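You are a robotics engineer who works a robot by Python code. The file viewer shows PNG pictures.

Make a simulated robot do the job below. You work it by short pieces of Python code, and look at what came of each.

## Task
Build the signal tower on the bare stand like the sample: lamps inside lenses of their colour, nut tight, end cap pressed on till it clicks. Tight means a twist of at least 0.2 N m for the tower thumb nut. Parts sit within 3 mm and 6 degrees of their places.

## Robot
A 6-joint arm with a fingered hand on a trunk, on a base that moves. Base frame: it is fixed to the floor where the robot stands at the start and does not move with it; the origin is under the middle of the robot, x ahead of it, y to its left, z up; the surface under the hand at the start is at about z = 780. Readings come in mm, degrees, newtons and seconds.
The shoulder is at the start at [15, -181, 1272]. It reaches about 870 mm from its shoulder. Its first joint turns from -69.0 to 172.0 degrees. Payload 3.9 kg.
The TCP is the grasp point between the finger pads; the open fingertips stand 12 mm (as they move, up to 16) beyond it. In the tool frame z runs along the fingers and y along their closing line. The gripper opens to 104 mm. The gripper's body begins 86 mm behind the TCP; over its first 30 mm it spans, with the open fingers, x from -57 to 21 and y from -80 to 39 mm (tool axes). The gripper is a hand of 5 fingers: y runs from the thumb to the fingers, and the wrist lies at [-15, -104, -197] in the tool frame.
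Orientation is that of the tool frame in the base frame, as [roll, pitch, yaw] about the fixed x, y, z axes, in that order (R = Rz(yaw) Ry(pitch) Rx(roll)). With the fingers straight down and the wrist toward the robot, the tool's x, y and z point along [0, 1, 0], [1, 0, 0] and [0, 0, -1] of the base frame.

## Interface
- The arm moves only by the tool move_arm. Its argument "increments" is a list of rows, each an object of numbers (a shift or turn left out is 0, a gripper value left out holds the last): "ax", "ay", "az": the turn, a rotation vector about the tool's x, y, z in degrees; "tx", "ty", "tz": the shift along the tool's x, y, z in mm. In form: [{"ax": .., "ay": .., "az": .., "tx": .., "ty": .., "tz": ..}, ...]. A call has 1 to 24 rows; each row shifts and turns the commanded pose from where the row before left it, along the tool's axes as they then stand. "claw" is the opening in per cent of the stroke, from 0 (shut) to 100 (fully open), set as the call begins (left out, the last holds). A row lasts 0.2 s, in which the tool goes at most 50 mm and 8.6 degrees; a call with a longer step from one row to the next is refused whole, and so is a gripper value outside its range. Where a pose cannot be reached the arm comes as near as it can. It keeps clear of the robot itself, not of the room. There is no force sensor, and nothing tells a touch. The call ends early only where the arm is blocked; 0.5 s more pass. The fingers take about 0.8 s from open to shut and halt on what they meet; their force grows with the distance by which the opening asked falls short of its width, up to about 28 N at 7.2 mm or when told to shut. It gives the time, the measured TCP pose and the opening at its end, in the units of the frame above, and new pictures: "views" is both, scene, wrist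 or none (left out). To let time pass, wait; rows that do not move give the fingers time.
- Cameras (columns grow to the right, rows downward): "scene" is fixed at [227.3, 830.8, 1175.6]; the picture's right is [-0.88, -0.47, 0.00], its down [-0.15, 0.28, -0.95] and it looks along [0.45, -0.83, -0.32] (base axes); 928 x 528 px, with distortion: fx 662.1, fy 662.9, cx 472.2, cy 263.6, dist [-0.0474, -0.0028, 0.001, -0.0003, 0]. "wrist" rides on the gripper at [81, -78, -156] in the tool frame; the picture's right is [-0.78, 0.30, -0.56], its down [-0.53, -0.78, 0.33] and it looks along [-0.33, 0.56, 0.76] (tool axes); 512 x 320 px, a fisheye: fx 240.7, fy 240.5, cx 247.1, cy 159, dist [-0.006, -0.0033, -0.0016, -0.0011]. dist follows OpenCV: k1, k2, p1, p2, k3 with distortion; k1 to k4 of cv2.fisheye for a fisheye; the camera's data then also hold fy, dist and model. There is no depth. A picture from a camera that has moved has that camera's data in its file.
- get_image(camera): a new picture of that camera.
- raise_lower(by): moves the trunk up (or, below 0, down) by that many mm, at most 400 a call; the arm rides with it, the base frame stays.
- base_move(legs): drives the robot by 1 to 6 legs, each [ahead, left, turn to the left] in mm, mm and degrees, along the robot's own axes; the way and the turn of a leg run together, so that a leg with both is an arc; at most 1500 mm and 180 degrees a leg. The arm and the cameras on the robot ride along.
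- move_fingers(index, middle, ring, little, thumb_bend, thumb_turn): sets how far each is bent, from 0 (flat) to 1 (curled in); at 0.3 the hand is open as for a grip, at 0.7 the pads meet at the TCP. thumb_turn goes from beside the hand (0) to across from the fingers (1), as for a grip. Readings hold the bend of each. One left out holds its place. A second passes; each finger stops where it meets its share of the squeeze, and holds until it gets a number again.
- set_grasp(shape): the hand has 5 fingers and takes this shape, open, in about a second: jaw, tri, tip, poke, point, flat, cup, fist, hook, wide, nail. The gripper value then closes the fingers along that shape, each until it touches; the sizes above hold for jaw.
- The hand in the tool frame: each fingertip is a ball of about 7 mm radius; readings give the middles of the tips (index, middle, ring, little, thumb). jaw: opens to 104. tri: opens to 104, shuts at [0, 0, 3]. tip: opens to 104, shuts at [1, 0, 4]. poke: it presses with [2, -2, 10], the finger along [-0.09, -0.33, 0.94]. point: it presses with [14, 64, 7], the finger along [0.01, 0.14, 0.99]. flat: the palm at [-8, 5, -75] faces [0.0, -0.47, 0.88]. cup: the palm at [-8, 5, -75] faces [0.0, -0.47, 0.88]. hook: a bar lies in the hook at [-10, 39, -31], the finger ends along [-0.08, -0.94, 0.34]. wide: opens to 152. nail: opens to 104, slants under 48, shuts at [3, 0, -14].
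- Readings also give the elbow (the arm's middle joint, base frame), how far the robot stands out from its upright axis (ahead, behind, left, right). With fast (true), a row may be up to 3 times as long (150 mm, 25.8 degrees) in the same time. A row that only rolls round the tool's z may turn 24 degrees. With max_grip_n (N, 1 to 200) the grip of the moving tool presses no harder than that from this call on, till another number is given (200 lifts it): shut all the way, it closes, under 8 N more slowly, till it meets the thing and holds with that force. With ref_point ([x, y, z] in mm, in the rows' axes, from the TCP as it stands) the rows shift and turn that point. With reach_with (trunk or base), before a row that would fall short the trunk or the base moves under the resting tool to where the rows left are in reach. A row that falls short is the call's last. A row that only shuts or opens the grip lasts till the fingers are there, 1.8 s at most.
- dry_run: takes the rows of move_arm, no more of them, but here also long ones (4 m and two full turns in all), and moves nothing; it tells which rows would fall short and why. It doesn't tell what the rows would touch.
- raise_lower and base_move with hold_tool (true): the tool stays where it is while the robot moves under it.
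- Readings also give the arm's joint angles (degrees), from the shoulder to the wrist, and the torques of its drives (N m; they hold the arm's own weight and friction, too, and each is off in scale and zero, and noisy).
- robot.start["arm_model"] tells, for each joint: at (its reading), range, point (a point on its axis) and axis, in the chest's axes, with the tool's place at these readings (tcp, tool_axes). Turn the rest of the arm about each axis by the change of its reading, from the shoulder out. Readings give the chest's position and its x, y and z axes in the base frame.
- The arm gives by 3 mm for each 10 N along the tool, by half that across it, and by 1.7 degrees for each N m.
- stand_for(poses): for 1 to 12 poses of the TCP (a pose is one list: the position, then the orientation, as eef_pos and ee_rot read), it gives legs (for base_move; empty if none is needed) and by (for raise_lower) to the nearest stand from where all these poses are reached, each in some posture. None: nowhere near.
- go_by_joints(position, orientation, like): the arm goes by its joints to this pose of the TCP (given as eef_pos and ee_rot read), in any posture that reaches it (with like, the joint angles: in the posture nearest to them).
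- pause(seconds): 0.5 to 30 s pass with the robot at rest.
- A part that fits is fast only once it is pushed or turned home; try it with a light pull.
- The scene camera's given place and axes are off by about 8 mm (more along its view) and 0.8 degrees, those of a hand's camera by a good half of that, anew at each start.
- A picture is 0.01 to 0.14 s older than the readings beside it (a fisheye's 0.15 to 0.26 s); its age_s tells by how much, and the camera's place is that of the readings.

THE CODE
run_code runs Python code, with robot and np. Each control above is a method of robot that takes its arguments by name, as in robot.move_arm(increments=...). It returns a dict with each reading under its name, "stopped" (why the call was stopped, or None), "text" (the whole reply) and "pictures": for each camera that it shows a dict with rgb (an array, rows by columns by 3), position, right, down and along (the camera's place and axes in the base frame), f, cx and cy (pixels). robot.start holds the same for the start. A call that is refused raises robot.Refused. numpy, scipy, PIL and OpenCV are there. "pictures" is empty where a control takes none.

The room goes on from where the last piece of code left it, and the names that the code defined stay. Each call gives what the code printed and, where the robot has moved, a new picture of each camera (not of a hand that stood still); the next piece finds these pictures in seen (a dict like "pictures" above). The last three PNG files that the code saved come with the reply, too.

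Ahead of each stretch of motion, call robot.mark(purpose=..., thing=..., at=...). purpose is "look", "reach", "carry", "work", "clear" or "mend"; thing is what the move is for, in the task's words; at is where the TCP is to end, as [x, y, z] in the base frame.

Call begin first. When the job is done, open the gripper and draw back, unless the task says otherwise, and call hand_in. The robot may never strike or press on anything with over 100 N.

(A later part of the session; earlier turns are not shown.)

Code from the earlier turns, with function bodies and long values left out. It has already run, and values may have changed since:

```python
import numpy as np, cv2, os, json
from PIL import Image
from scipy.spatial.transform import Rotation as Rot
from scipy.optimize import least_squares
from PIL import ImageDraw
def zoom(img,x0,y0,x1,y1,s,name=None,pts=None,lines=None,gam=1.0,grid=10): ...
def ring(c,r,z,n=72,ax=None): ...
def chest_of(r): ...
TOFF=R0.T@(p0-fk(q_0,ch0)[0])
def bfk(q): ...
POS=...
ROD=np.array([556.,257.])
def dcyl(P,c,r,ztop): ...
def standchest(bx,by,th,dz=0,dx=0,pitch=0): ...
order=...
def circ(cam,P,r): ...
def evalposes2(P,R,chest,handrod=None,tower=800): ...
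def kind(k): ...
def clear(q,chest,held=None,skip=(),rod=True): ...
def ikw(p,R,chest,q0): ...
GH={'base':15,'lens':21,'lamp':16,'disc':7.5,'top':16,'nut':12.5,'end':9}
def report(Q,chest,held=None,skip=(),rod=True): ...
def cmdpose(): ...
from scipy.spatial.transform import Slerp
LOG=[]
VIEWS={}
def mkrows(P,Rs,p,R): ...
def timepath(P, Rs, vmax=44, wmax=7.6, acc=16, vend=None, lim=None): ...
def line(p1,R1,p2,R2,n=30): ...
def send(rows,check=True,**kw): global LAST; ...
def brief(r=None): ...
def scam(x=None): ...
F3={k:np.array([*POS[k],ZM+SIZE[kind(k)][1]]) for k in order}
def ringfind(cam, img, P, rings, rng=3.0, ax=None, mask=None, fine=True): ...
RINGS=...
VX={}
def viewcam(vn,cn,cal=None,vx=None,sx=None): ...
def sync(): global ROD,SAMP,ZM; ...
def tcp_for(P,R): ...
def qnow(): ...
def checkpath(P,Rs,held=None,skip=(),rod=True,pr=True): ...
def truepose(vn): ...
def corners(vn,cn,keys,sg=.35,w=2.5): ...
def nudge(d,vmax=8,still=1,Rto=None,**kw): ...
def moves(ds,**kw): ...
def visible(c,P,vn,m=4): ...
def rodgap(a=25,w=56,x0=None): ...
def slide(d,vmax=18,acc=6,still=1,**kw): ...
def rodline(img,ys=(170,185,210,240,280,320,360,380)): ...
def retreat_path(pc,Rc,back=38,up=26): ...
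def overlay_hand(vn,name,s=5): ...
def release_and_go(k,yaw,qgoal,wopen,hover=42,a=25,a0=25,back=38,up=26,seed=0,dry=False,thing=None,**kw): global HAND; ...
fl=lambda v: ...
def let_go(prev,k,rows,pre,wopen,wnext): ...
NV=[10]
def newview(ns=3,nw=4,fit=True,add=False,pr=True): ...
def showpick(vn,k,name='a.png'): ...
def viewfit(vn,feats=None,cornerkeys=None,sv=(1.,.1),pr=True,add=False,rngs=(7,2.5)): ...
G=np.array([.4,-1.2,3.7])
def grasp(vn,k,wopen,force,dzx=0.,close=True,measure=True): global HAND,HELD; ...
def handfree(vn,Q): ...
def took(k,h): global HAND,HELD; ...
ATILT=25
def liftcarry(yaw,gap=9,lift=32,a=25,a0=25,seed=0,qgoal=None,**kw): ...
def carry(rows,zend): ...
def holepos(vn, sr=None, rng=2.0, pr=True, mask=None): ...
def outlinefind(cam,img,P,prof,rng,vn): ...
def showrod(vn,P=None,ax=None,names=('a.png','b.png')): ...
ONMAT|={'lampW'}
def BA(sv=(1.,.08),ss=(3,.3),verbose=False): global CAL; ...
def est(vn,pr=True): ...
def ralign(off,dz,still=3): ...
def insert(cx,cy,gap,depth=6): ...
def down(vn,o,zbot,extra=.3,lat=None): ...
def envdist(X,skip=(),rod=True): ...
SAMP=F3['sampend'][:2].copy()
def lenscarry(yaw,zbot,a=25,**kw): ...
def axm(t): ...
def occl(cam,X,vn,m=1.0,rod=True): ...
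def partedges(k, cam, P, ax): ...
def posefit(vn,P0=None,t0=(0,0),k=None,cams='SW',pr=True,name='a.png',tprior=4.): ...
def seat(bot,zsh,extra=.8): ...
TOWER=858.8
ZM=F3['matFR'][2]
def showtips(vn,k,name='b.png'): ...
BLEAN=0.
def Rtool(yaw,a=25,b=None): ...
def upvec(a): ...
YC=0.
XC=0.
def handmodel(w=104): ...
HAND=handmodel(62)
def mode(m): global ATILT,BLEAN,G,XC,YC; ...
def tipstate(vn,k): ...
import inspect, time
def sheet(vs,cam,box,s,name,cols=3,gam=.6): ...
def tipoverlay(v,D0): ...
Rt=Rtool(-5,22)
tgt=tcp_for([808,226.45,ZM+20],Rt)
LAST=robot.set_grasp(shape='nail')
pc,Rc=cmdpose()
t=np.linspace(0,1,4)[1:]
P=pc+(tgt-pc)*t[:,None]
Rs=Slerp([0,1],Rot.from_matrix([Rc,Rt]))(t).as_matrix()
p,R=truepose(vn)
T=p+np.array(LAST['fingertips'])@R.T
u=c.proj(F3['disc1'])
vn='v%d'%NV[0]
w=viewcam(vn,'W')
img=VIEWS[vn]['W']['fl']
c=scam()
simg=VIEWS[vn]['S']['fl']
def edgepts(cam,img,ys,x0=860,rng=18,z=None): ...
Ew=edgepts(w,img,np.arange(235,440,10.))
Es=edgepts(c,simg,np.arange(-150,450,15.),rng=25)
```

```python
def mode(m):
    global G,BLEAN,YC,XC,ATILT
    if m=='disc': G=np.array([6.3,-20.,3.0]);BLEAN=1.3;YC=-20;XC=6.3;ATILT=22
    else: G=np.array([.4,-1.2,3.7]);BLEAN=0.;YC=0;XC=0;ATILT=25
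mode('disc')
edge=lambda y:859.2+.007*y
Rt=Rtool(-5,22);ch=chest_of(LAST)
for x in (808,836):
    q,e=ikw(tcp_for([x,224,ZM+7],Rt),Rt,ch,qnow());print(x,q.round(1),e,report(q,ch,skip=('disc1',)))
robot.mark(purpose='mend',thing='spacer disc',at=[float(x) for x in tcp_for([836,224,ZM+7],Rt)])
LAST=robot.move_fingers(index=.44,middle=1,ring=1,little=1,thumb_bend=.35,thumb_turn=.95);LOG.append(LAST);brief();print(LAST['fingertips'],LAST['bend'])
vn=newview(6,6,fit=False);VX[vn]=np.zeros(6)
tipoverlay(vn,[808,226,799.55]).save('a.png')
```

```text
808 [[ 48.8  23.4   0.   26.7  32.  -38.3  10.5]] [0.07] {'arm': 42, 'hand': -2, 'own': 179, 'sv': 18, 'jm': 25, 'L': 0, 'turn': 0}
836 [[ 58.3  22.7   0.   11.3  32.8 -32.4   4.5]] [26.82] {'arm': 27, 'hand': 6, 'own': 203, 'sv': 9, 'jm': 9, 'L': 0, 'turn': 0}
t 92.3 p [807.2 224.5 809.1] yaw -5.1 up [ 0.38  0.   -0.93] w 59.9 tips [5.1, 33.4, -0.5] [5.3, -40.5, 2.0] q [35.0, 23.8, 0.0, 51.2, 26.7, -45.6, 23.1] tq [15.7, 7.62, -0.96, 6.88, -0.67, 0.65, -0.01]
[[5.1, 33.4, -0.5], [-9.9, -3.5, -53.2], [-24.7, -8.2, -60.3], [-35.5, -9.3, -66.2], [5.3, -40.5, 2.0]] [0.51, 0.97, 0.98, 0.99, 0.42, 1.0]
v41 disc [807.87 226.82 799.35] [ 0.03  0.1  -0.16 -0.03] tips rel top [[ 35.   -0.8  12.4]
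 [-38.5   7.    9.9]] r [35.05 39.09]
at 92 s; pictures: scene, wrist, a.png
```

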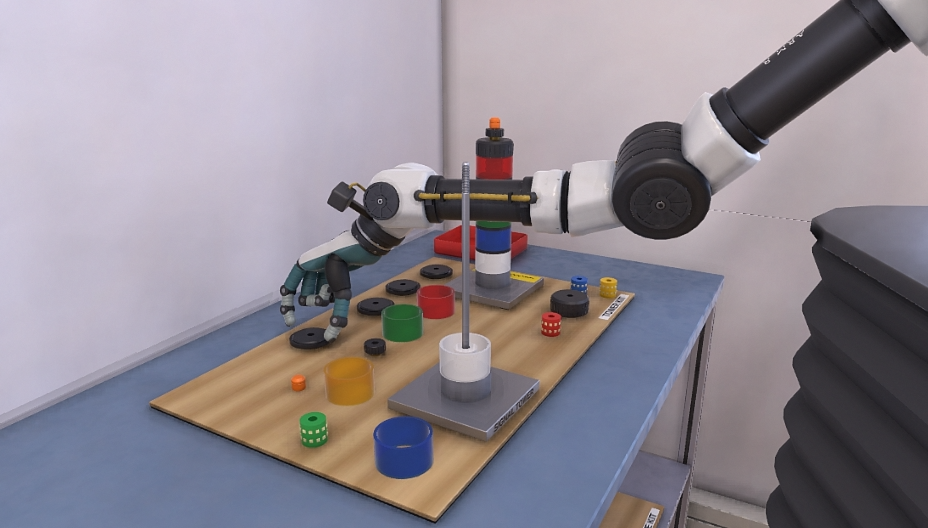

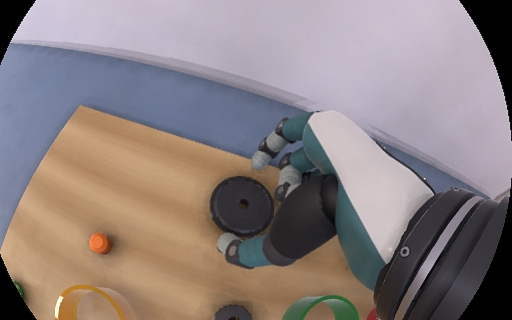

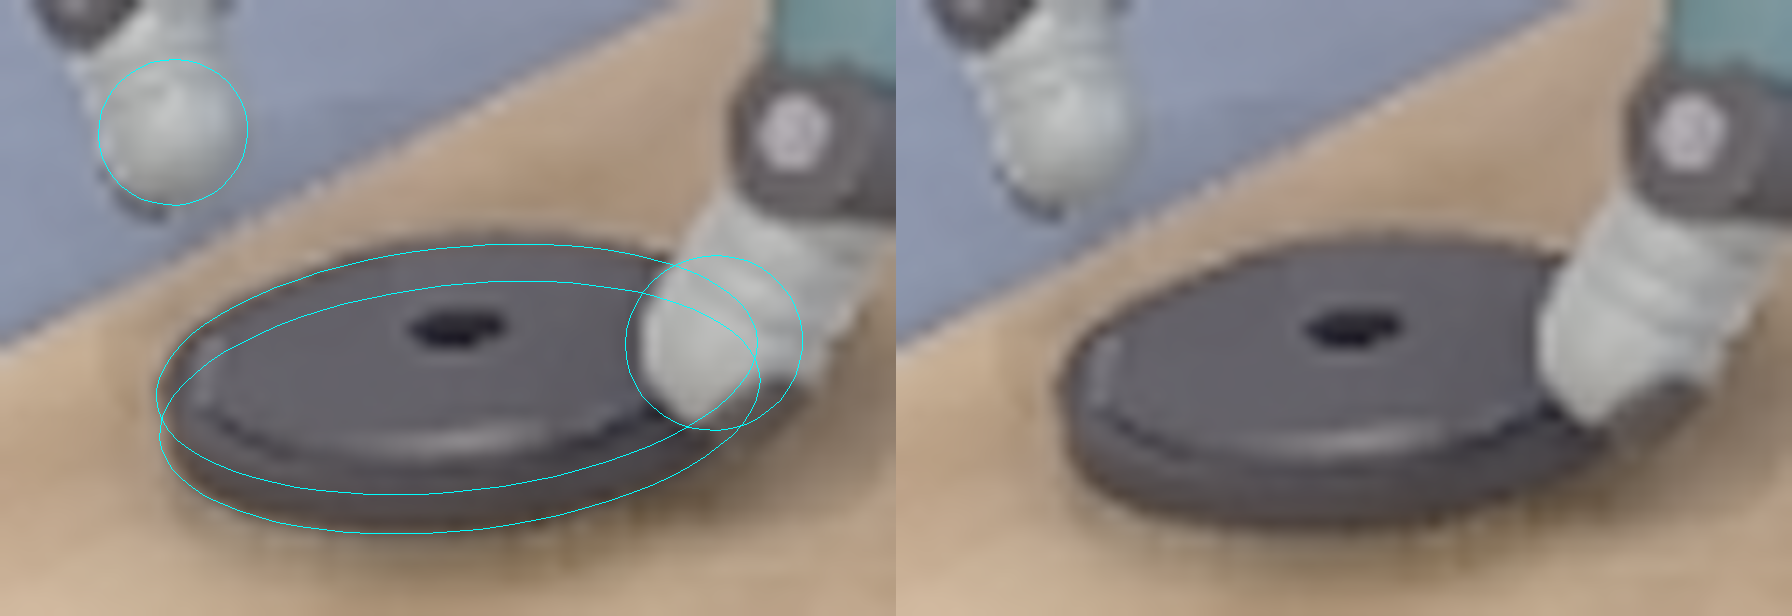

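```python
YW=np.arange(-90,91,10.)
REM=['disc1','lampB','lensB','disc2','lampG','lensG','disc3','lampY','lensY','disc4','lampR','lensR','top','nut','end']
def discend(k,y):
    u=np.array([np.cos(np.radians(y)),np.sin(np.radians(y))]);P0=np.array(POS[k]);xf=edge(P0[1])-(33*u[0]-7.5);return P0+u*(xf-P0[0])/max(u[0],.3)
def score(P,R,chest,hr=True,tower=930):
    q,err,ca,chd,jm=evalposes2(P,R,chest,handrod=np.full(len(P),hr),tower=tower)
    tp,tR,pts,axs=bfk(q);Jt=np.concatenate([np.cross(axs,tp[:,None]-pts),200*axs],2);sv=np.linalg.svd(Jt,compute_uv=False)[:,-1]
    sc=np.minimum.reduce([ca,chd*1.8,jm*4,(q[:,3]-12)*2.5,sv*1.6]);sc[err>1]=-99;sc[q[:,5]>-15]=-99;return sc
def table2(st):
    global HAND
    chest=standchest(*st);T={}
    mode('disc');HAND=handmodel(66);Rs=np.array([Rtool(y,22) for y in YW])
    for k in REM:
        if kind(k)!='disc':continue
        P=[];R=[]
        for y,Rr in zip(YW,Rs):
            for xy,z in ((POS[k],8),(discend(k,y),7),(discend(k,y),50)):P.append(tcp_for([*xy,ZM+z],Rr)-Rr@TOFF);R.append(Rr)
        s=score(np.array(P),np.array(R),chest).reshape(-1,3).min(1);s[np.abs(YW)>60]=-99;T[k]=s
    mode('tip');HAND=handmodel(66);Rs=np.array([Rtool(y,25) for y in YW]);ks=[k for k in REM if kind(k)!='disc']
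    P=np.array([tcp_for([*POS[k],ZM+GH[kind(k)]+z],Rr)-Rr@TOFF for k in ks for Rr in Rs for z in (0,50)]);R=np.array([Rr for k in ks for Rr in Rs for z in (0,50)])
    s=score(P,R,chest).reshape(len(ks),-1,2).min(2);T.update(dict(zip(ks,s)))
    zs=(865,940,1020,1090);P=np.array([tcp_for([*ROD,z],Rr)-Rr@TOFF for Rr in Rs for z in zs]);R=np.array([Rr for Rr in Rs for z in zs])
    T['rod']=score(P,R,chest,False,800).reshape(-1,len(zs)).min(1);return T
def show2(st):
    T=TAB2.setdefault(st,None) or table2(st);TAB2[st]=T;print('STAND',st);print('      ',' '.join('%4d'%y for y in YW))
    for k in REM+['rod']:print('%6s'%k,' '.join(('%4d'%x if x>0 else '   .') for x in T[k]))
TAB2={};t0=time.time()
for by in (-40,20,80,140):
    for th in (20,35,50,65,80):
        st=(58,by,th);TAB2[st]=T=table2(st)
        print(st,' '.join('%s:%d@%d'%(k[0]+k[-2:],max(T[k].max(),-9),YW[T[k].argmax()]) for k in REM+['rod']))
print(time.time()-t0)
```

```text
(58, -40, 20) dc1:-9@-90 lpB:81@50 lsB:-9@-90 dc2:-9@-90 lpG:-9@-90 lsG:34@0 dc3:-9@-90 lpY:81@40 lsY:-9@-90 dc4:-9@-90 lpR:74@40 lsR:19@-60 top:64@30 nut:-9@-90 end:-9@-90 rod:0@70
(58, -40, 35) dc1:-9@-90 lpB:79@-10 lsB:-9@50 dc2:-9@-90 lpG:-9@-90 lsG:76@-10 dc3:-9@-30 lpY:81@90 lsY:-9@20 dc4:-9@-10 lpR:67@40 lsR:32@-70 top:81@20 nut:77@20 end:-9@-90 rod:38@50
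(58, -40, 50) dc1:-9@-90 lpB:68@-60 lsB:13@-10 dc2:34@-50 lpG:-3@0 lsG:79@-10 dc3:-9@-50 lpY:56@-60 lsY:39@50 dc4:3@10 lpR:81@30 lsR:32@-70 top:68@-30 nut:75@20 end:-9@-90 rod:43@10
(58, -40, 65) dc1:-9@-20 lpB:-9@-90 lsB:49@-50 dc2:26@-40 lpG:36@-30 lsG:79@-10 dc3:-9@-50 lpY:0@-70 lsY:74@60 dc4:26@20 lpR:68@-40 lsR:41@-70 top:54@-50 nut:77@20 end:42@30 rod:66@70
(58, -40, 80) dc1:54@-10 lpB:-9@-90 lsB:49@-50 dc2:-9@-90 lpG:65@-40 lsG:41@-40 dc3:-9@-90 lpY:-9@-90 lsY:63@70 dc4:-9@-90 lpR:39@-40 lsR:-9@90 top:-9@-90 nut:53@-10 end:65@40 rod:-9@-90
(58, 20, 20) dc1:-9@-90 lpB:81@30 lsB:-9@-90 dc2:-9@-90 lpG:-9@-90 lsG:54@0 dc3:-9@-90 lpY:81@60 lsY:-9@10 dc4:-9@-90 lpR:68@40 lsR:30@-70 top:68@20 nut:41@10 end:-9@-90 rod:14@70
(58, 20, 35) dc1:-9@-90 lpB:72@-40 lsB:-9@60 dc2:-9@-90 lpG:-3@0 lsG:75@-10 dc3:-9@-60 lpY:71@90 lsY:34@40 dc4:-9@-10 lpR:81@30 lsR:28@-70 top:79@10 nut:77@20 end:-9@-90 rod:28@30
(58, 20, 50) dc1:-9@-90 lpB:54@-70 lsB:14@-10 dc2:34@-50 lpG:40@-30 lsG:79@-10 dc3:-9@-50 lpY:46@-70 lsY:57@60 dc4:4@10 lpR:66@-30 lsR:31@-70 top:69@-60 nut:75@20 end:40@30 rod:54@60
(58, 20, 65) dc1:64@-10 lpB:-9@-90 lsB:58@-60 dc2:20@-40 lpG:65@-40 lsG:76@-20 dc3:-9@20 lpY:-9@-90 lsY:73@60 dc4:-9@-90 lpR:62@-50 lsR:44@-70 top:19@-70 nut:77@20 end:67@40 rod:49@90
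(58, 20, 80) dc1:48@-20 lpB:-9@-90 lsB:43@-50 dc2:0@30 lpG:69@-50 lsG:24@90 dc3:-9@-90 lpY:-9@-90 lsY:63@70 dc4:-9@-90 lpR:7@-60 lsR:-9@-90 top:-9@-90 nut:44@80 end:62@50 rod:-9@-90
(58, 80, 20) dc1:-9@-90 lpB:81@50 lsB:-9@60 dc2:-9@-90 lpG:-9@-90 lsG:69@-10 dc3:-9@-90 lpY:81@70 lsY:12@30 dc4:-9@-90 lpR:73@40 lsR:26@-60 top:81@10 nut:73@20 end:-9@-90 rod:9@40
(58, 80, 35) dc1:-9@-90 lpB:69@-60 lsB:-9@20 dc2:29@-40 lpG:15@-10 lsG:74@-10 dc3:-9@-60 lpY:66@-70 lsY:51@50 dc4:-9@-40 lpR:81@20 lsR:26@-60 top:73@-40 nut:77@20 end:13@20 rod:23@10
(58, 80, 50) dc1:41@-20 lpB:4@-90 lsB:15@-80 dc2:34@-50 lpG:55@-40 lsG:79@-10 dc3:-9@-50 lpY:-9@-90 lsY:71@60 dc4:-9@0 lpR:69@-50 lsR:32@-70 top:57@-60 nut:74@20 end:62@40 rod:66@60
(58, 80, 65) dc1:75@0 lpB:-9@-90 lsB:55@-60 dc2:15@-50 lpG:69@-60 lsG:44@-40 dc3:-9@20 lpY:-9@-90 lsY:85@70 dc4:-9@-90 lpR:43@-60 lsR:31@-80 top:-9@-90 nut:59@0 end:72@50 rod:-9@-90
(58, 80, 80) dc1:27@-30 lpB:-9@-90 lsB:29@-40 dc2:-9@-90 lpG:65@-40 lsG:18@90 dc3:-9@-90 lpY:-9@-90 lsY:54@90 dc4:-9@-90 lpR:-9@-90 lsR:-9@-90 top:-9@-90 nut:24@90 end:57@60 rod:-9@-90
(58, 140, 20) dc1:-9@-90 lpB:81@50 lsB:-9@60 dc2:-9@-90 lpG:-9@30 lsG:75@-10 dc3:-9@-90 lpY:81@70 lsY:30@40 dc4:-9@-90 lpR:81@40 lsR:26@-60 top:81@-20 nut:77@20 end:-9@-20 rod:7@20
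(58, 140, 35) dc1:-9@-90 lpB:61@-80 lsB:0@10 dc2:34@-50 lpG:24@-20 lsG:74@-10 dc3:-9@-60 lpY:43@-90 lsY:61@60 dc4:-9@-40 lpR:69@-30 lsR:26@-60 top:69@-50 nut:77@20 end:33@30 rod:35@50
(58, 140, 50) dc1:59@-10 lpB:-9@-90 lsB:22@-80 dc2:34@-50 lpG:65@-40 lsG:79@-10 dc3:-9@-50 lpY:-9@-90 lsY:80@70 dc4:-9@-20 lpR:62@-60 lsR:36@-70 top:7@-90 nut:74@20 end:62@40 rod:52@90
(58, 140, 65) dc1:71@0 lpB:-9@-90 lsB:49@-50 dc2:3@20 lpG:69@-50 lsG:36@80 dc3:-9@10 lpY:-9@-90 lsY:80@70 dc4:-9@-90 lpR:0@-80 lsR:-9@80 top:-9@-90 nut:56@70 end:74@50 rod:-9@-90
(58, 140, 80) dc1:0@30 lpB:-9@-90 lsB:29@-40 dc2:-9@-90 lpG:56@-40 lsG:-9@-90 dc3:-9@-90 lpY:-9@-90 lsY:34@90 dc4:-9@-90 lpR:-9@-90 lsR:-9@-90 top:-9@-90 nut:25@90 end:43@70 rod:-9@-90
17.516350269317627
at 92 s; pictures: none, as the robot has not moved
```

```python
def tipzoom(v,i,s=22,w=13):
    c=scam();VXs=VX.get(v);VX[v]=np.zeros(6);p,R=truepose(v);wc=viewcam(v,'W')
    if VXs is not None: VX[v]=VXs
    T=p+R@np.array(VIEWS[v]['r']['fingertips'][i]);u=c.proj(T);uw=wc.proj(T);r=7 if i==0 else 8
    a=zoom(VIEWS[v]['S']['fl'],u[0]-w,u[1]-w-3,u[0]+w,u[1]+w-3,s*.8,lines=[circ(c,T,r)],pts=[c.proj([T[0],T[1],ZM])],gam=.6,grid=0)
    b=zoom(VIEWS[v]['W']['fl'],uw[0]-w,uw[1]-w,uw[0]+w,uw[1]+w,s*.8,lines=[circ(wc,T,r)],gam=.7,grid=0)
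    S=Image.new('RGB',(a.width,a.height+b.height));S.paste(a,(0,0));S.paste(b,(0,a.height));ImageDraw.Draw(S).text((4,4),'%s h=%.1f'%(v,T[2]-ZM),fill=(255,255,0));return S
def row(ims,name):
    S=Image.new('RGB',(sum(i.width for i in ims),max(i.height for i in ims)));o=0
    for i in ims:S.paste(i,(o,0));o+=i.width
    S.save(name)
row([tipzoom(v,0) for v in ('v26','v32','v34','v35')],'a.png')
row([tipzoom(v,4) for v in ('v26','v27','v35','v37')],'b.png')
```

```text
at 92 s; pictures: a.png, b.png
```

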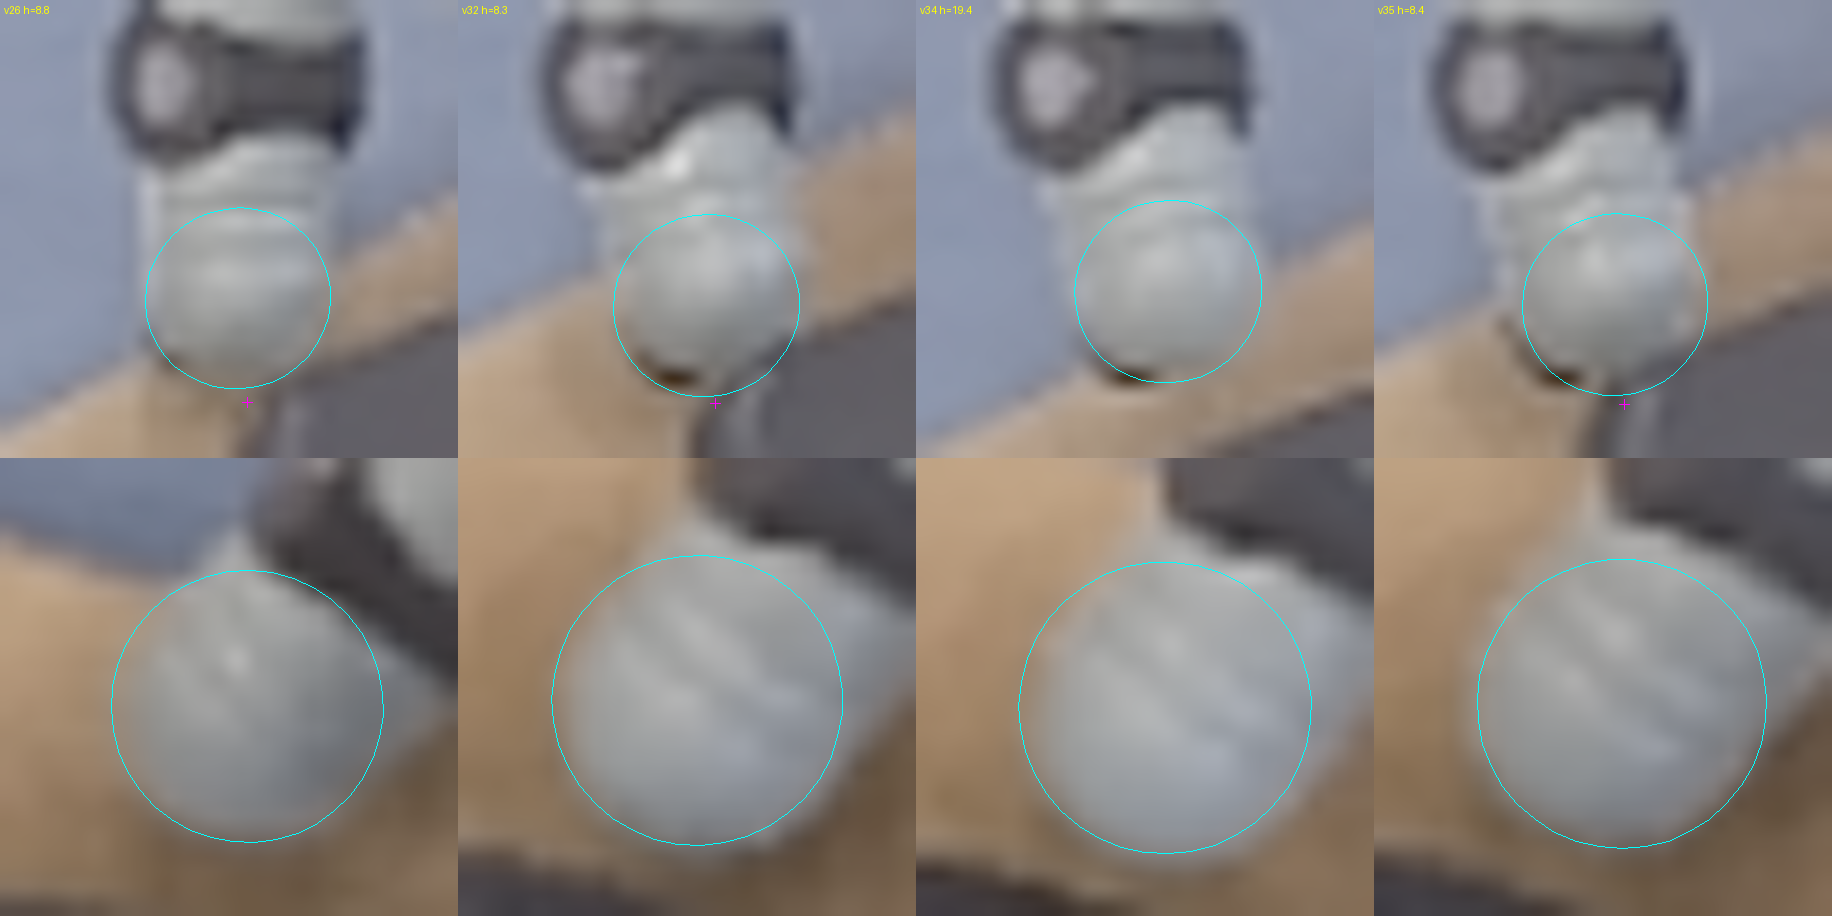

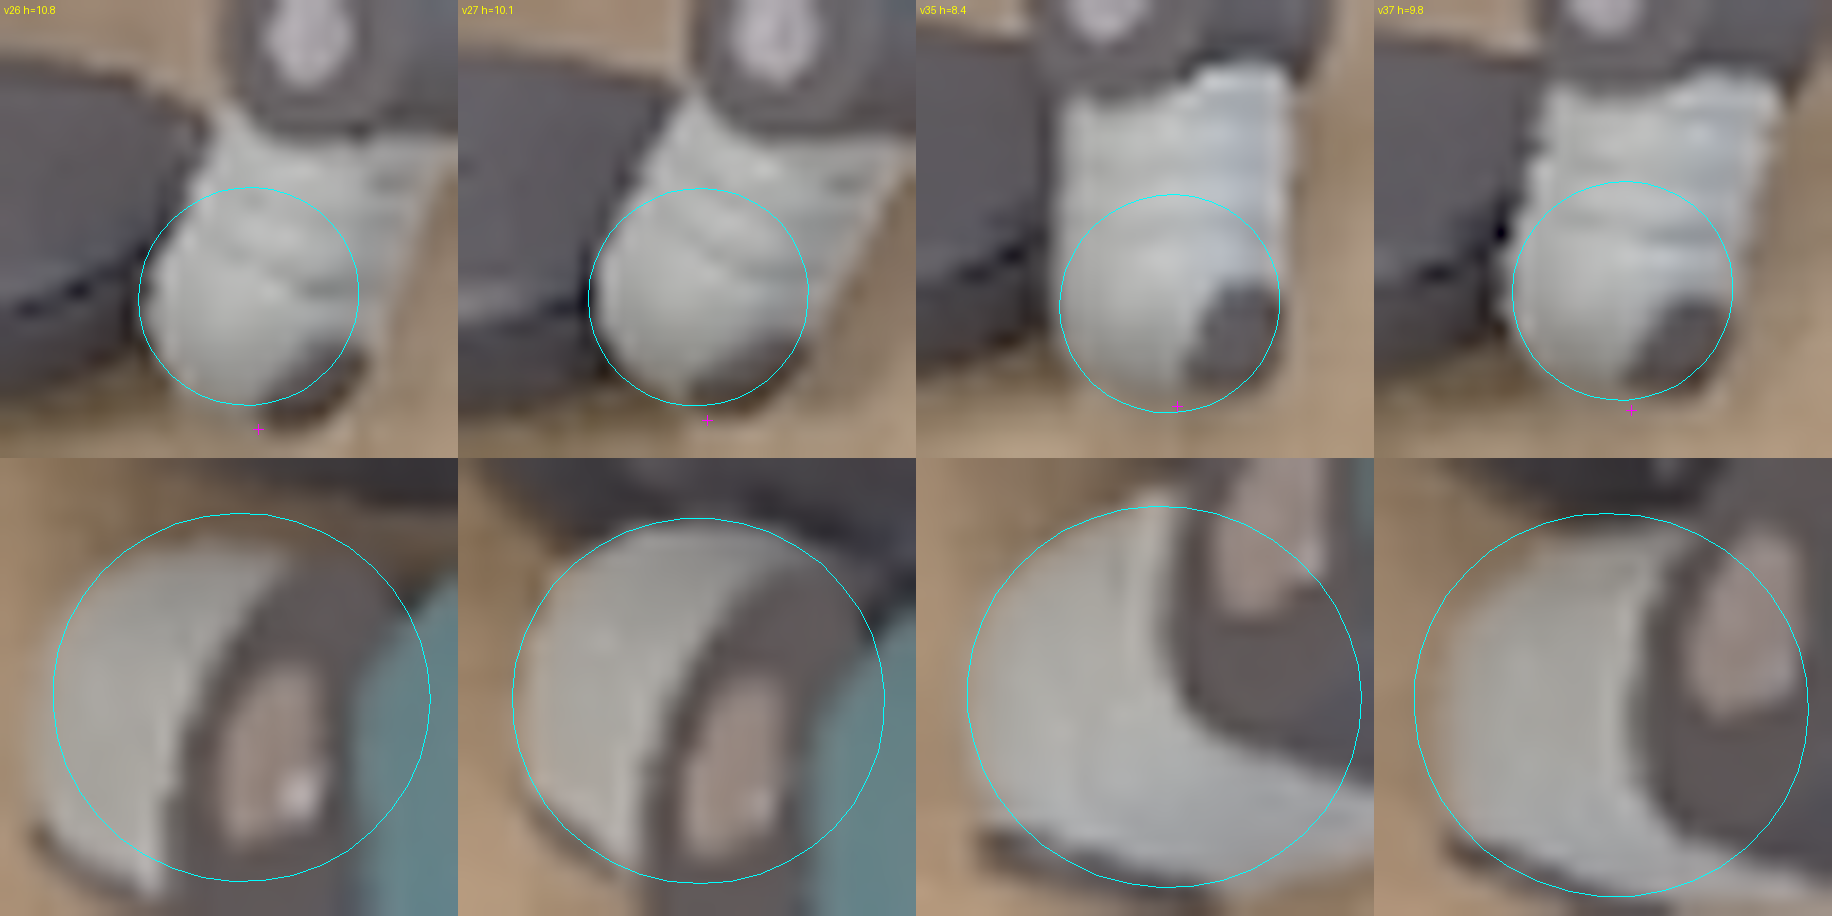

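```python
mode('tip');HAND=handmodel(66);ch=chest_of(LAST)
def yawscan(xy,z,a,chest,skip=(),yaws=np.arange(-90,91,10.),z2=40):
    out={}
    for sd in ([45,25,0,70,0,-70,0.],[0,45,0,95,60,-70,-40.],[0,10,0,95,-30,-70,100.]):
        Rs=np.array([Rtool(y,a) for y in yaws]);P=np.array([tcp_for([*xy,z],R) for R in Rs]);q,e=ikw(P,Rs,chest,np.array(sd));q2,e2=ikw(P+[0,0,z2],Rs,chest,q)
        for i,y in enumerate(yaws):
            if e[i]<1 and e2[i]<1 and q[i,5]<0 and y not in out:
                Q=np.array([q[i],q2[i]]);rep=report(Q,chest,skip=skip);tp,tR,*_=clear(Q,chest,skip=skip)
                X=np.einsum('nij,kj->nki',tR,HAND[:,:3])+tp[:,None];rep['tall']=round((np.minimum(np.minimum(dcyl(X,SAMP,28,1028),dcyl(X,ROD,4,1056)),dcyl(X,ROD,28,TOWER))-HAND[:,3]).min());rep.pop('L');rep.pop('turn');out[y]=(q[i],rep)
    for y in sorted(out):
        if out[y][1]['arm']>5 and out[y][1]['tall']>0:print(y,out[y][0].round(),out[y][1])
    return out
print('disc1 a0');o1=yawscan(POS['disc1'],ZM+8,0,ch,('disc1',))
print('disc2 a0');o2=yawscan(POS['disc2'],ZM+20,0,ch,('disc1','disc2'))
print('disc2 a25');o3=yawscan(POS['disc2'],ZM+18,25,ch,('disc1','disc2'))
```

```text
disc1 a0
20.0 [ 44.  20.   0.  40.  21. -48. -10.] {'arm': 15, 'hand': 1, 'own': 155, 'sv': 46, 'jm': 38, 'tall': 121}
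30.0 [ 47.  22.   0.  35.  31. -49. -26.] {'arm': 27, 'hand': 1, 'own': 166, 'sv': 33, 'jm': 33, 'tall': 113}
disc2 a0
-50.0 [ 47.  22.   0.  27. -21. -60.  73.] {'arm': 30, 'hand': 13, 'own': 166, 'sv': 33, 'jm': 25, 'tall': 102}
-40.0 [ 42.  23.   0.  37. -15. -59.  62.] {'arm': 43, 'hand': 13, 'own': 160, 'sv': 49, 'jm': 35, 'tall': 107}
-30.0 [ 38.  25.   0.  43.  -8. -56.  51.] {'arm': 56, 'hand': 13, 'own': 156, 'sv': 59, 'jm': 41, 'tall': 106}
-20.0 [ 35.  27.   0.  47.  -0. -54.  39.] {'arm': 70, 'hand': 13, 'own': 157, 'sv': 65, 'jm': 45, 'tall': 101}
-10.0 [ 34.  29.   0.  50.   9. -52.  26.] {'arm': 84, 'hand': 13, 'own': 160, 'sv': 66, 'jm': 48, 'tall': 97}
0.0 [ 33.  31.   0.  51.  18. -51.  12.] {'arm': 70, 'hand': 13, 'own': 165, 'sv': 62, 'jm': 49, 'tall': 87}
10.0 [ 34.  33.   0.  50.  29. -50.  -3.] {'arm': 52, 'hand': 13, 'own': 173, 'sv': 55, 'jm': 48, 'tall': 76}
20.0 [ 37.  34.   0.  46.  39. -51. -19.] {'arm': 37, 'hand': 13, 'own': 183, 'sv': 45, 'jm': 44, 'tall': 67}
30.0 [ 42.  35.   0.  38.  47. -54. -37.] {'arm': 25, 'hand': 13, 'own': 195, 'sv': 30, 'jm': 36, 'tall': 62}
disc2 a25
-90.0 [ 42.  18.   0.  31. -32. -66. 127.] {'arm': 9, 'hand': 1, 'own': 145, 'sv': 43, 'jm': 29, 'tall': 90}
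-80.0 [ 35.  20.   0.  42. -27. -64. 117.] {'arm': 25, 'hand': 1, 'own': 137, 'sv': 62, 'jm': 40, 'tall': 80}
-70.0 [ 30.  22.   0.  49. -21. -59. 107.] {'arm': 41, 'hand': 4, 'own': 134, 'sv': 73, 'jm': 45, 'tall': 74}
-60.0 [ 27.  25.   0.  54. -14. -55.  97.] {'arm': 54, 'hand': 8, 'own': 135, 'sv': 81, 'jm': 48, 'tall': 72}
-50.0 [ 24.  28.   0.  57.  -5. -50.  85.] {'arm': 70, 'hand': 11, 'own': 139, 'sv': 83, 'jm': 51, 'tall': 74}
-40.0 [ 23.  30.   0.  59.   5. -46.  72.] {'arm': 76, 'hand': 11, 'own': 146, 'sv': 75, 'jm': 53, 'tall': 71}
-30.0 [ 23.  33.   0.  59.  18. -43.  56.] {'arm': 51, 'hand': 11, 'own': 156, 'sv': 66, 'jm': 56, 'tall': 62}
-20.0 [ 24.  35.   0.  56.  32. -41.  38.] {'arm': 26, 'hand': 11, 'own': 166, 'sv': 56, 'jm': 54, 'tall': 46}
at 92 s; pictures: none, as the robot has not moved
```

```python
JOBS=[('disc1',0,8),('disc2',0,8),('disc2',25,18),('disc3',0,8),('disc4',0,8),('lampB',25,16),('lensB',0,37),('lensB',25,28),('lampG',25,16),('lensG',0,37),('lensG',25,28),('lampY',25,16),('lensY',0,37),('lensY',25,28),('lampR',25,16),('lensR',25,22),('top',25,16),('nut',0,12),('end',0,9)]
def table3(st):
    global HAND
    chest=standchest(*st);mode('tip');HAND=handmodel(66);P=[];R=[]
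    for k,a,h in JOBS:
        for y in YW:
            Rr=Rtool(y,a)
            for z in (0,50):P.append(tcp_for([*POS[k],ZM+h+z],Rr)-Rr@TOFF);R.append(Rr)
    s=score(np.array(P),np.array(R),chest).reshape(len(JOBS),-1,2).min(2);T={'%s/%d'%j[:2]:v for j,v in zip(JOBS,s)}
    zs=(865,940,1020,1090);Rs=np.array([Rtool(y,25) for y in YW]);P=np.array([tcp_for([*ROD,z],Rr)-Rr@TOFF for Rr in Rs for z in zs]);R=np.array([Rr for Rr in Rs for z in zs])
    T['rod']=score(P,R,chest,False,800).reshape(-1,len(zs)).min(1);return T
def show3(st):
    if st not in TAB3:TAB3[st]=table3(st)
    T=TAB3[st];print('STAND',st);print('        ',' '.join('%4d'%y for y in YW))
    for k,v in T.items():print('%8s'%k,' '.join(('%4d'%x if x>0 else '   .') for x in v))
TAB3={};first=True
for by in (-40,0,40,80,120):
    for th in (40,47,54,60,66):
        st=(58,by,th);TAB3[st]=T=table3(st)
        if first:print(' '*14,' '.join('%4s'%(k[0]+k[-4:].replace('/','')[:3] if '/' in k else k) for k in T));print(list(T));first=False
        print('%-14s'%str(st),' '.join('%4d'%max(v.max(),-9) for v in T.values()))
```

```text
dc10 dc20 d225 dc30 dc40 lB25 lsB0 lB25 lG25 lsG0 lG25 lY25 lsY0 lY25 lR25 lR25 tp25 nut0 end0  rod
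['disc1/0', 'disc2/0', 'disc2/25', 'disc3/0', 'disc4/0', 'lampB/25', 'lensB/0', 'lensB/25', 'lampG/25', 'lensG/0', 'lensG/25', 'lampY/25', 'lensY/0', 'lensY/25', 'lampR/25', 'lensR/25', 'top/25', 'nut/0', 'end/0', 'rod']
(58, -40, 40)    -9   39   63   22   -1   73    4   -9   -9   77   79   65   -9    8   78   31   81   68   -9   39
(58, -40, 47)    -9   68   75   40   25   69   22    9   -9   76   79   62    3   32   81   32   68   90   -9   42
(58, -40, 54)    -9   85   74   58   27   66   40   16   15   77   79   47   36   55   72   34   69   93   -9   49
(58, -40, 60)    13   87   73   65   34   36   54   35   30   78   79   36   35   60   68   37   66   91   -9   66
(58, -40, 66)    65   80   71   58   36    1   74   49   43   83   79   -9   37   75   69   39   52   80   22   65
(58, 0, 40)      -9   61   75   40   10   70    4   -9   -3   77   78   66    3   35   81   29   70   86   -9   32
(58, 0, 47)      -9   80   75   58   26   68   22   10   17   76   79   58   35   54   76   30   70   91   -9   32
(58, 0, 54)      29   87   74   69   27   46   40   18   33   77   79   43   34   66   68   34   64   98    1   66
(58, 0, 60)      71   87   72   70   31    1   60   38   47   80   79   -9   41   74   69   38   51   88   35   66
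(58, 0, 66)      88   79   71   58   26   -9   76   59   65   80   82   -9   39   74   58   40   44   75   43   54
(58, 40, 40)     -9   73   75   47   10   68    7    0   24   76   78   64   33   53   81   27   72   91   -9   31
(58, 40, 47)     20   87   75   58   25   58   26   10   42   77   79   47   43   64   67   30   69   98   -3   47
(58, 40, 54)     73   87   74   71   29   -9   47   22   57   77   79   -9   49   73   68   34   60   98   31   66
(58, 40, 60)     91   83   72   67   33   -9   64   42   65   82   79   -9   46   74   66   41   43   87   47   55
(58, 40, 66)     84   73   70   53    2   -9   76   55   68   58   68   -9   40   82   52   48   -9   75   56    5
(58, 80, 40)     -9   87   75   58   11   65   15    0   30   77   78   51   45   55   69   27   70   98   -6   28
(58, 80, 47)     66   87   75   71   26   17   35   14   47   77   79   -9   56   71   68   30   64   98   24   66
(58, 80, 54)     92   87   73   80   20   -9   54   28   66   79   79   -9   53   75   64   36   44   94   41   56
(58, 80, 60)     92   79   71   68   15   -9   70   46   69   69   67   -9   45   85   51   46   -9   83   54   32
(58, 80, 66)     76   72   61   54   10   -9   76   49   69   27   45   -9   38   82   43   18   -9   59   66   -9
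(58, 120, 40)    54   87   75   58   25   41   22    9   31   77   79   25   58   69   71   27   68   98   19   56
(58, 120, 47)    85   87   75   71   27   -9   40   14   51   77   79   -9   61   71   69   31   59   98   32   60
(58, 120, 54)    93   87   72   80   22   -9   60   30   69   76   78   -9   52   86   60   40   -9   91   46   52
(58, 120, 60)    92   80   69   69   18   -9   73   52   70   40   41   -9   43   90   45   48   -9   78   59   -9
(58, 120, 66)    75   74   38   55   17   -9   68   49   69    0   30   -9   37   81   -9   -9   -9   28   71   -9
at 92 s; pictures: none, as the robot has not moved
```

```python
mode('tip');HAND=handmodel(66)
Rt=Rtool(26,0,-.3);tgt=tcp_for([*POS['disc1'],ZM+21],Rt)
pc,Rc=cmdpose();P,Rs=timepath(*line(pc,Rc,tgt,Rt));Q=checkpath(P,Rs,skip=('disc1',));print(Q[-1])
robot.mark(purpose='mend',thing='spacer disc',at=fl(tgt-[0,0,13]))
LAST=robot.set_grasp(shape='tip');LOG.append(LAST);print(LAST['fingertips'])
send(mkrows(P,Rs,pc,Rc)+[{},{},{}],claw=65/1.04,max_grip_n=9);brief()
ONMAT.discard('disc1');vn=newview(6,6);ONMAT.add('disc1')
tipoverlay(vn,[808,226,799.55]).save('a.png');print(truepose(vn)[0]-cmdpose()[0])
```

```text
rows 7 ikerr 0.2 {'arm': 25, 'hand': 12, 'own': 151, 'sv': 48, 'jm': 41, 'L': 3, 'turn': 29} max dq [2. 0. 0. 2. 0. 1. 8.]
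[ 43.63  21.78   0.    42.72  26.29 -51.37 -17.42]
[[-0.9, 55.6, 3.9], [-9.2, -3.7, -47.9], [-25.0, -7.8, -55.2], [-35.7, -7.5, -63.0], [0.4, -58.8, 1.7]]
t 95.5 p [808.5 225.  813.5] yaw 26.0 up [ 0.    0.01 -1.  ] w 66.6 tips [-0.3, 39.0, 4.3] [-0.3, -40.0, 2.4] q [43.0, 22.0, 0.0, 43.8, 26.6, -51.8, -17.2] tq [17.31, 6.33, -0.65, 6.87, -0.61, 0.58, 0.07]
v42 VX [-0.59  0.43 -0.08 -0.06  0.02  0.04] disc2(-0.2,-0.1) nut(0.0,0.1) matBL(0.5,-0.2)
v42 disc [808.8  226.16 798.95] [-0.09  0.2  -0.32 -0.12] tips rel top [[ 35.9  16.9  10. ]
 [-35.2 -17.6  11.5]] r [39.62 39.4 ]
[0.01 0.07 0.74]
at 96 s; pictures: scene, wrist, a.png
```

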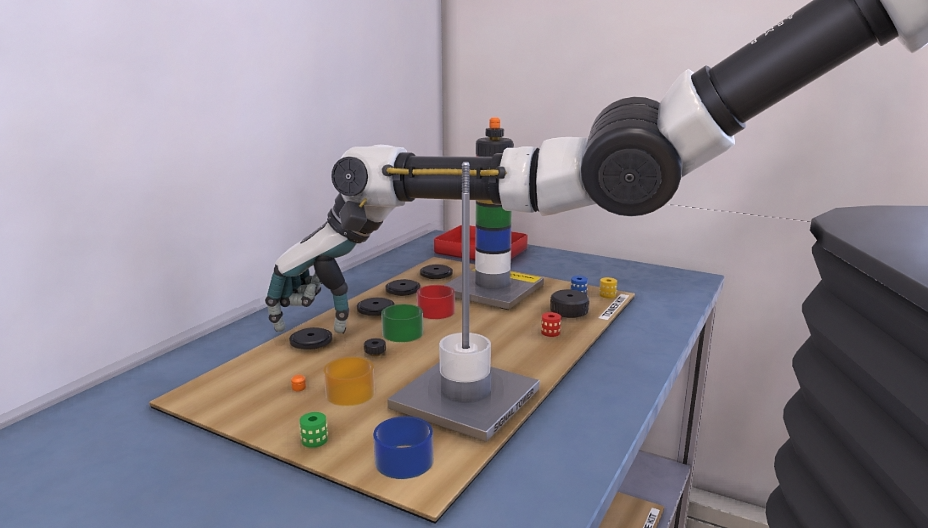

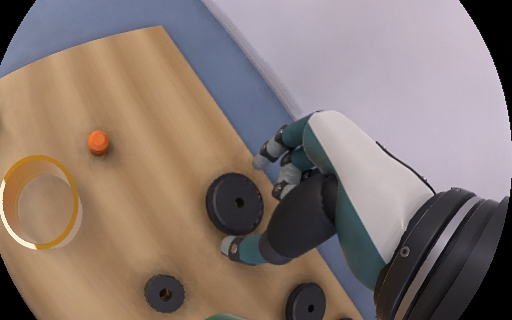

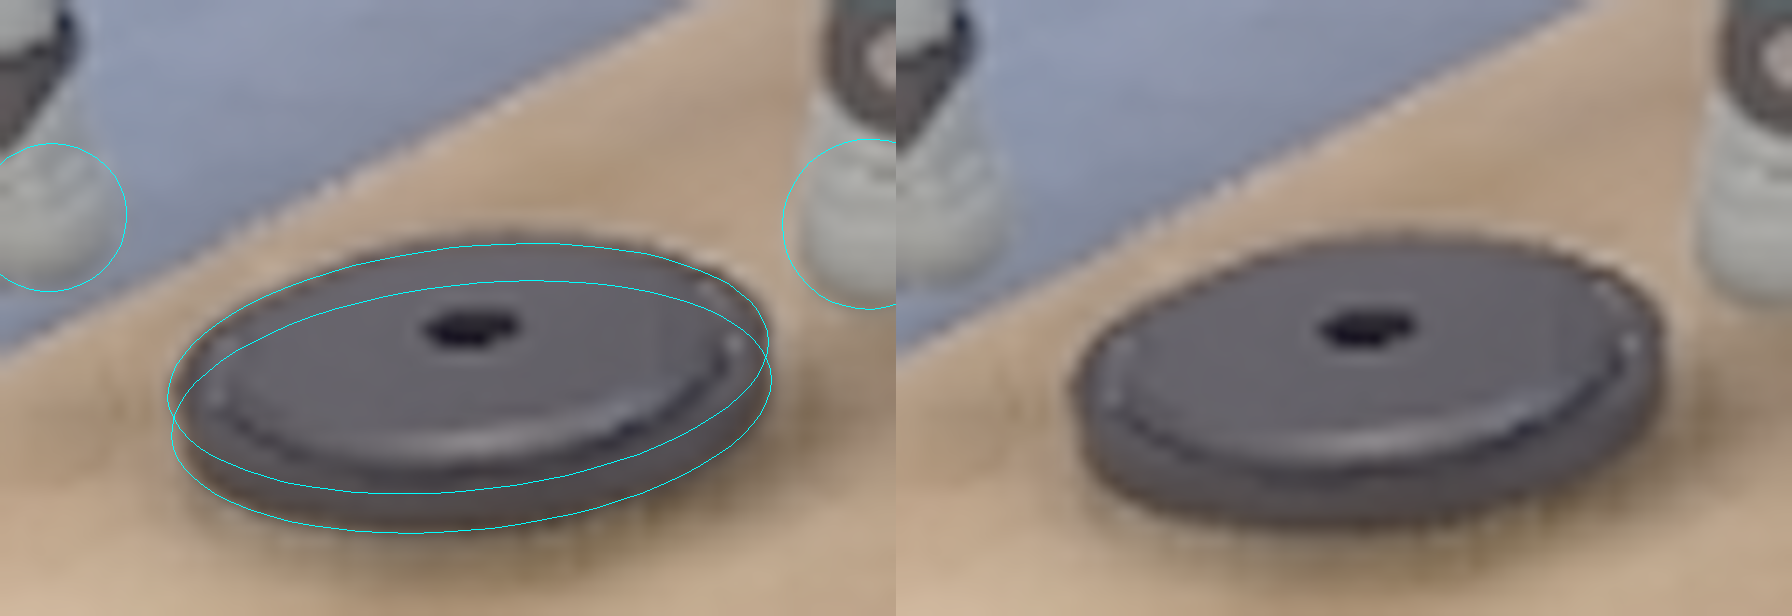

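```python
cm=moves([[-.2,.2,-5],[0,0,-6],[0,0,-3.5],[0,0,-1.6],[0,0,0],[0,0,0]]);brief()
ONMAT.discard('disc1');vn=newview(6,6);ONMAT.add('disc1')
def tipview(vn,k,name='a.png',w=42):
    p,R=truepose(vn);T=p+np.array(VIEWS[vn]['r']['fingertips'])[[0,4]]@R.T;print('tips h',(T[:,2]-ZM).round(1),'G h %.1f'%((p+R@G)[2]-ZM),'true-cmd',p-cmdpose()[0],'up',R[2].round(3))
    c=scam();u=c.proj(T.mean(0));a=zoom(VIEWS[vn]['S']['fl'],u[0]-w,u[1]-25,u[0]+w,u[1]+22,14,gam=.6,grid=0)
    b=zoom(VIEWS[vn]['W']['fl'],195,140,305,265,5.25,gam=.8,grid=0);row([a,b],name)
tipview(vn,'disc1')
```

```text
t 97.1 p [809.9 227.5 798.8] yaw 25.9 up [ 0.    0.01 -1.  ] w 66.8 tips [-0.3, 39.0, 4.3] [-0.4, -41.1, 2.9] q [45.1, 21.4, 0.0, 37.9, 27.2, -48.2, -19.5] tq [16.04, 5.95, -0.67, 5.58, -0.66, 0.49, -0.01]
v43 VX [ 0.44  0.33 -0.25 -0.   -0.    0.04] nut(-0.0,0.0) matBL(0.2,-0.0)
tips h [7.9 8.8] G h 8.2 true-cmd [1.6  0.47 3.01] up [ 0.01  0.01 -1.  ]
at 97 s; pictures: scene, wrist, a.png
```

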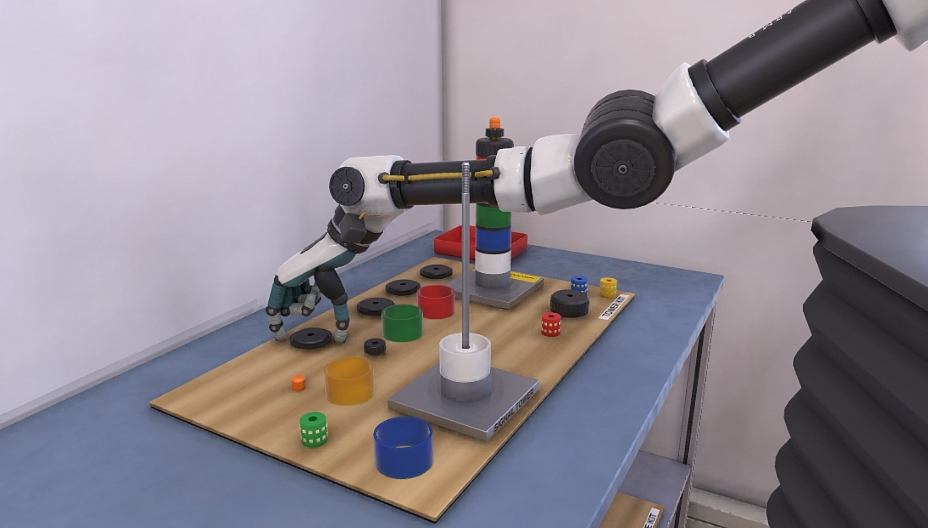

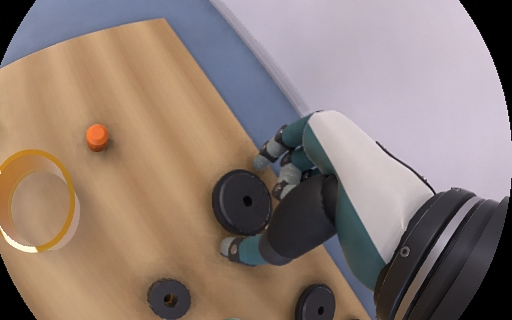

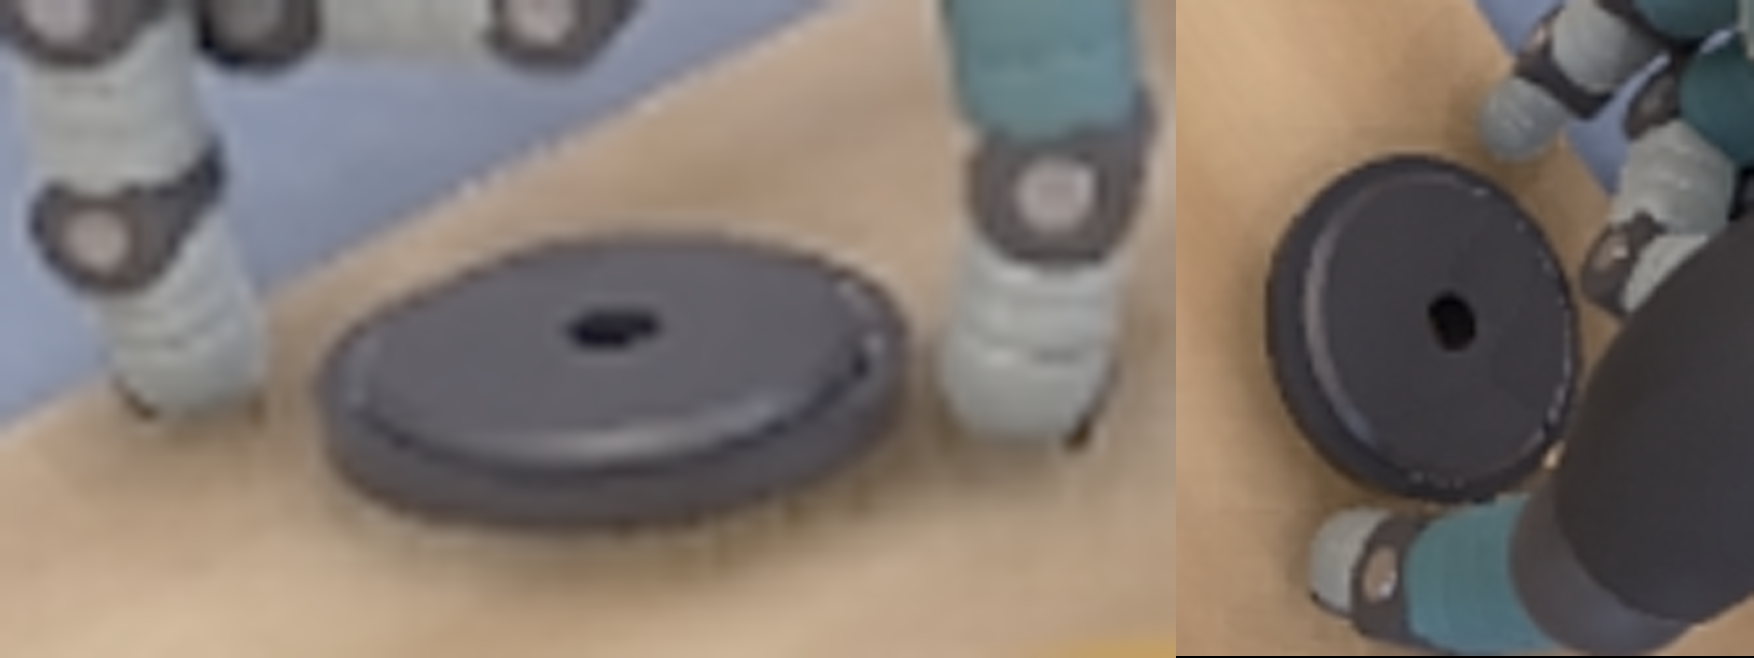

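```python
send([{}],check=False,claw=0,max_grip_n=5);brief()
ONMAT.discard('disc1');vn=newview(6,6);tipview(vn,'disc1')
```

```text
t 97.9 p [810.3 227.4 799. ] yaw 25.9 up [ 0.    0.01 -1.  ] w 57.8 tips [-0.7, 34.4, 4.1] [-0.7, -37.9, 2.3] q [45.1, 21.4, 0.0, 37.9, 27.2, -48.2, -19.5] tq [14.65, 5.75, -1.12, 5.84, -0.56, 0.4, 0.05]
v44 VX [ 0.38  0.59 -0.4   0.    0.    0.04] nut(-0.0,0.1) matBL(0.2,-0.0)
tips h [8.2 9.5] G h 8.3 true-cmd [1.85 0.79 3.29] up [ 0.01  0.01 -1.  ]
at 98 s; pictures: scene, wrist, a.png
```

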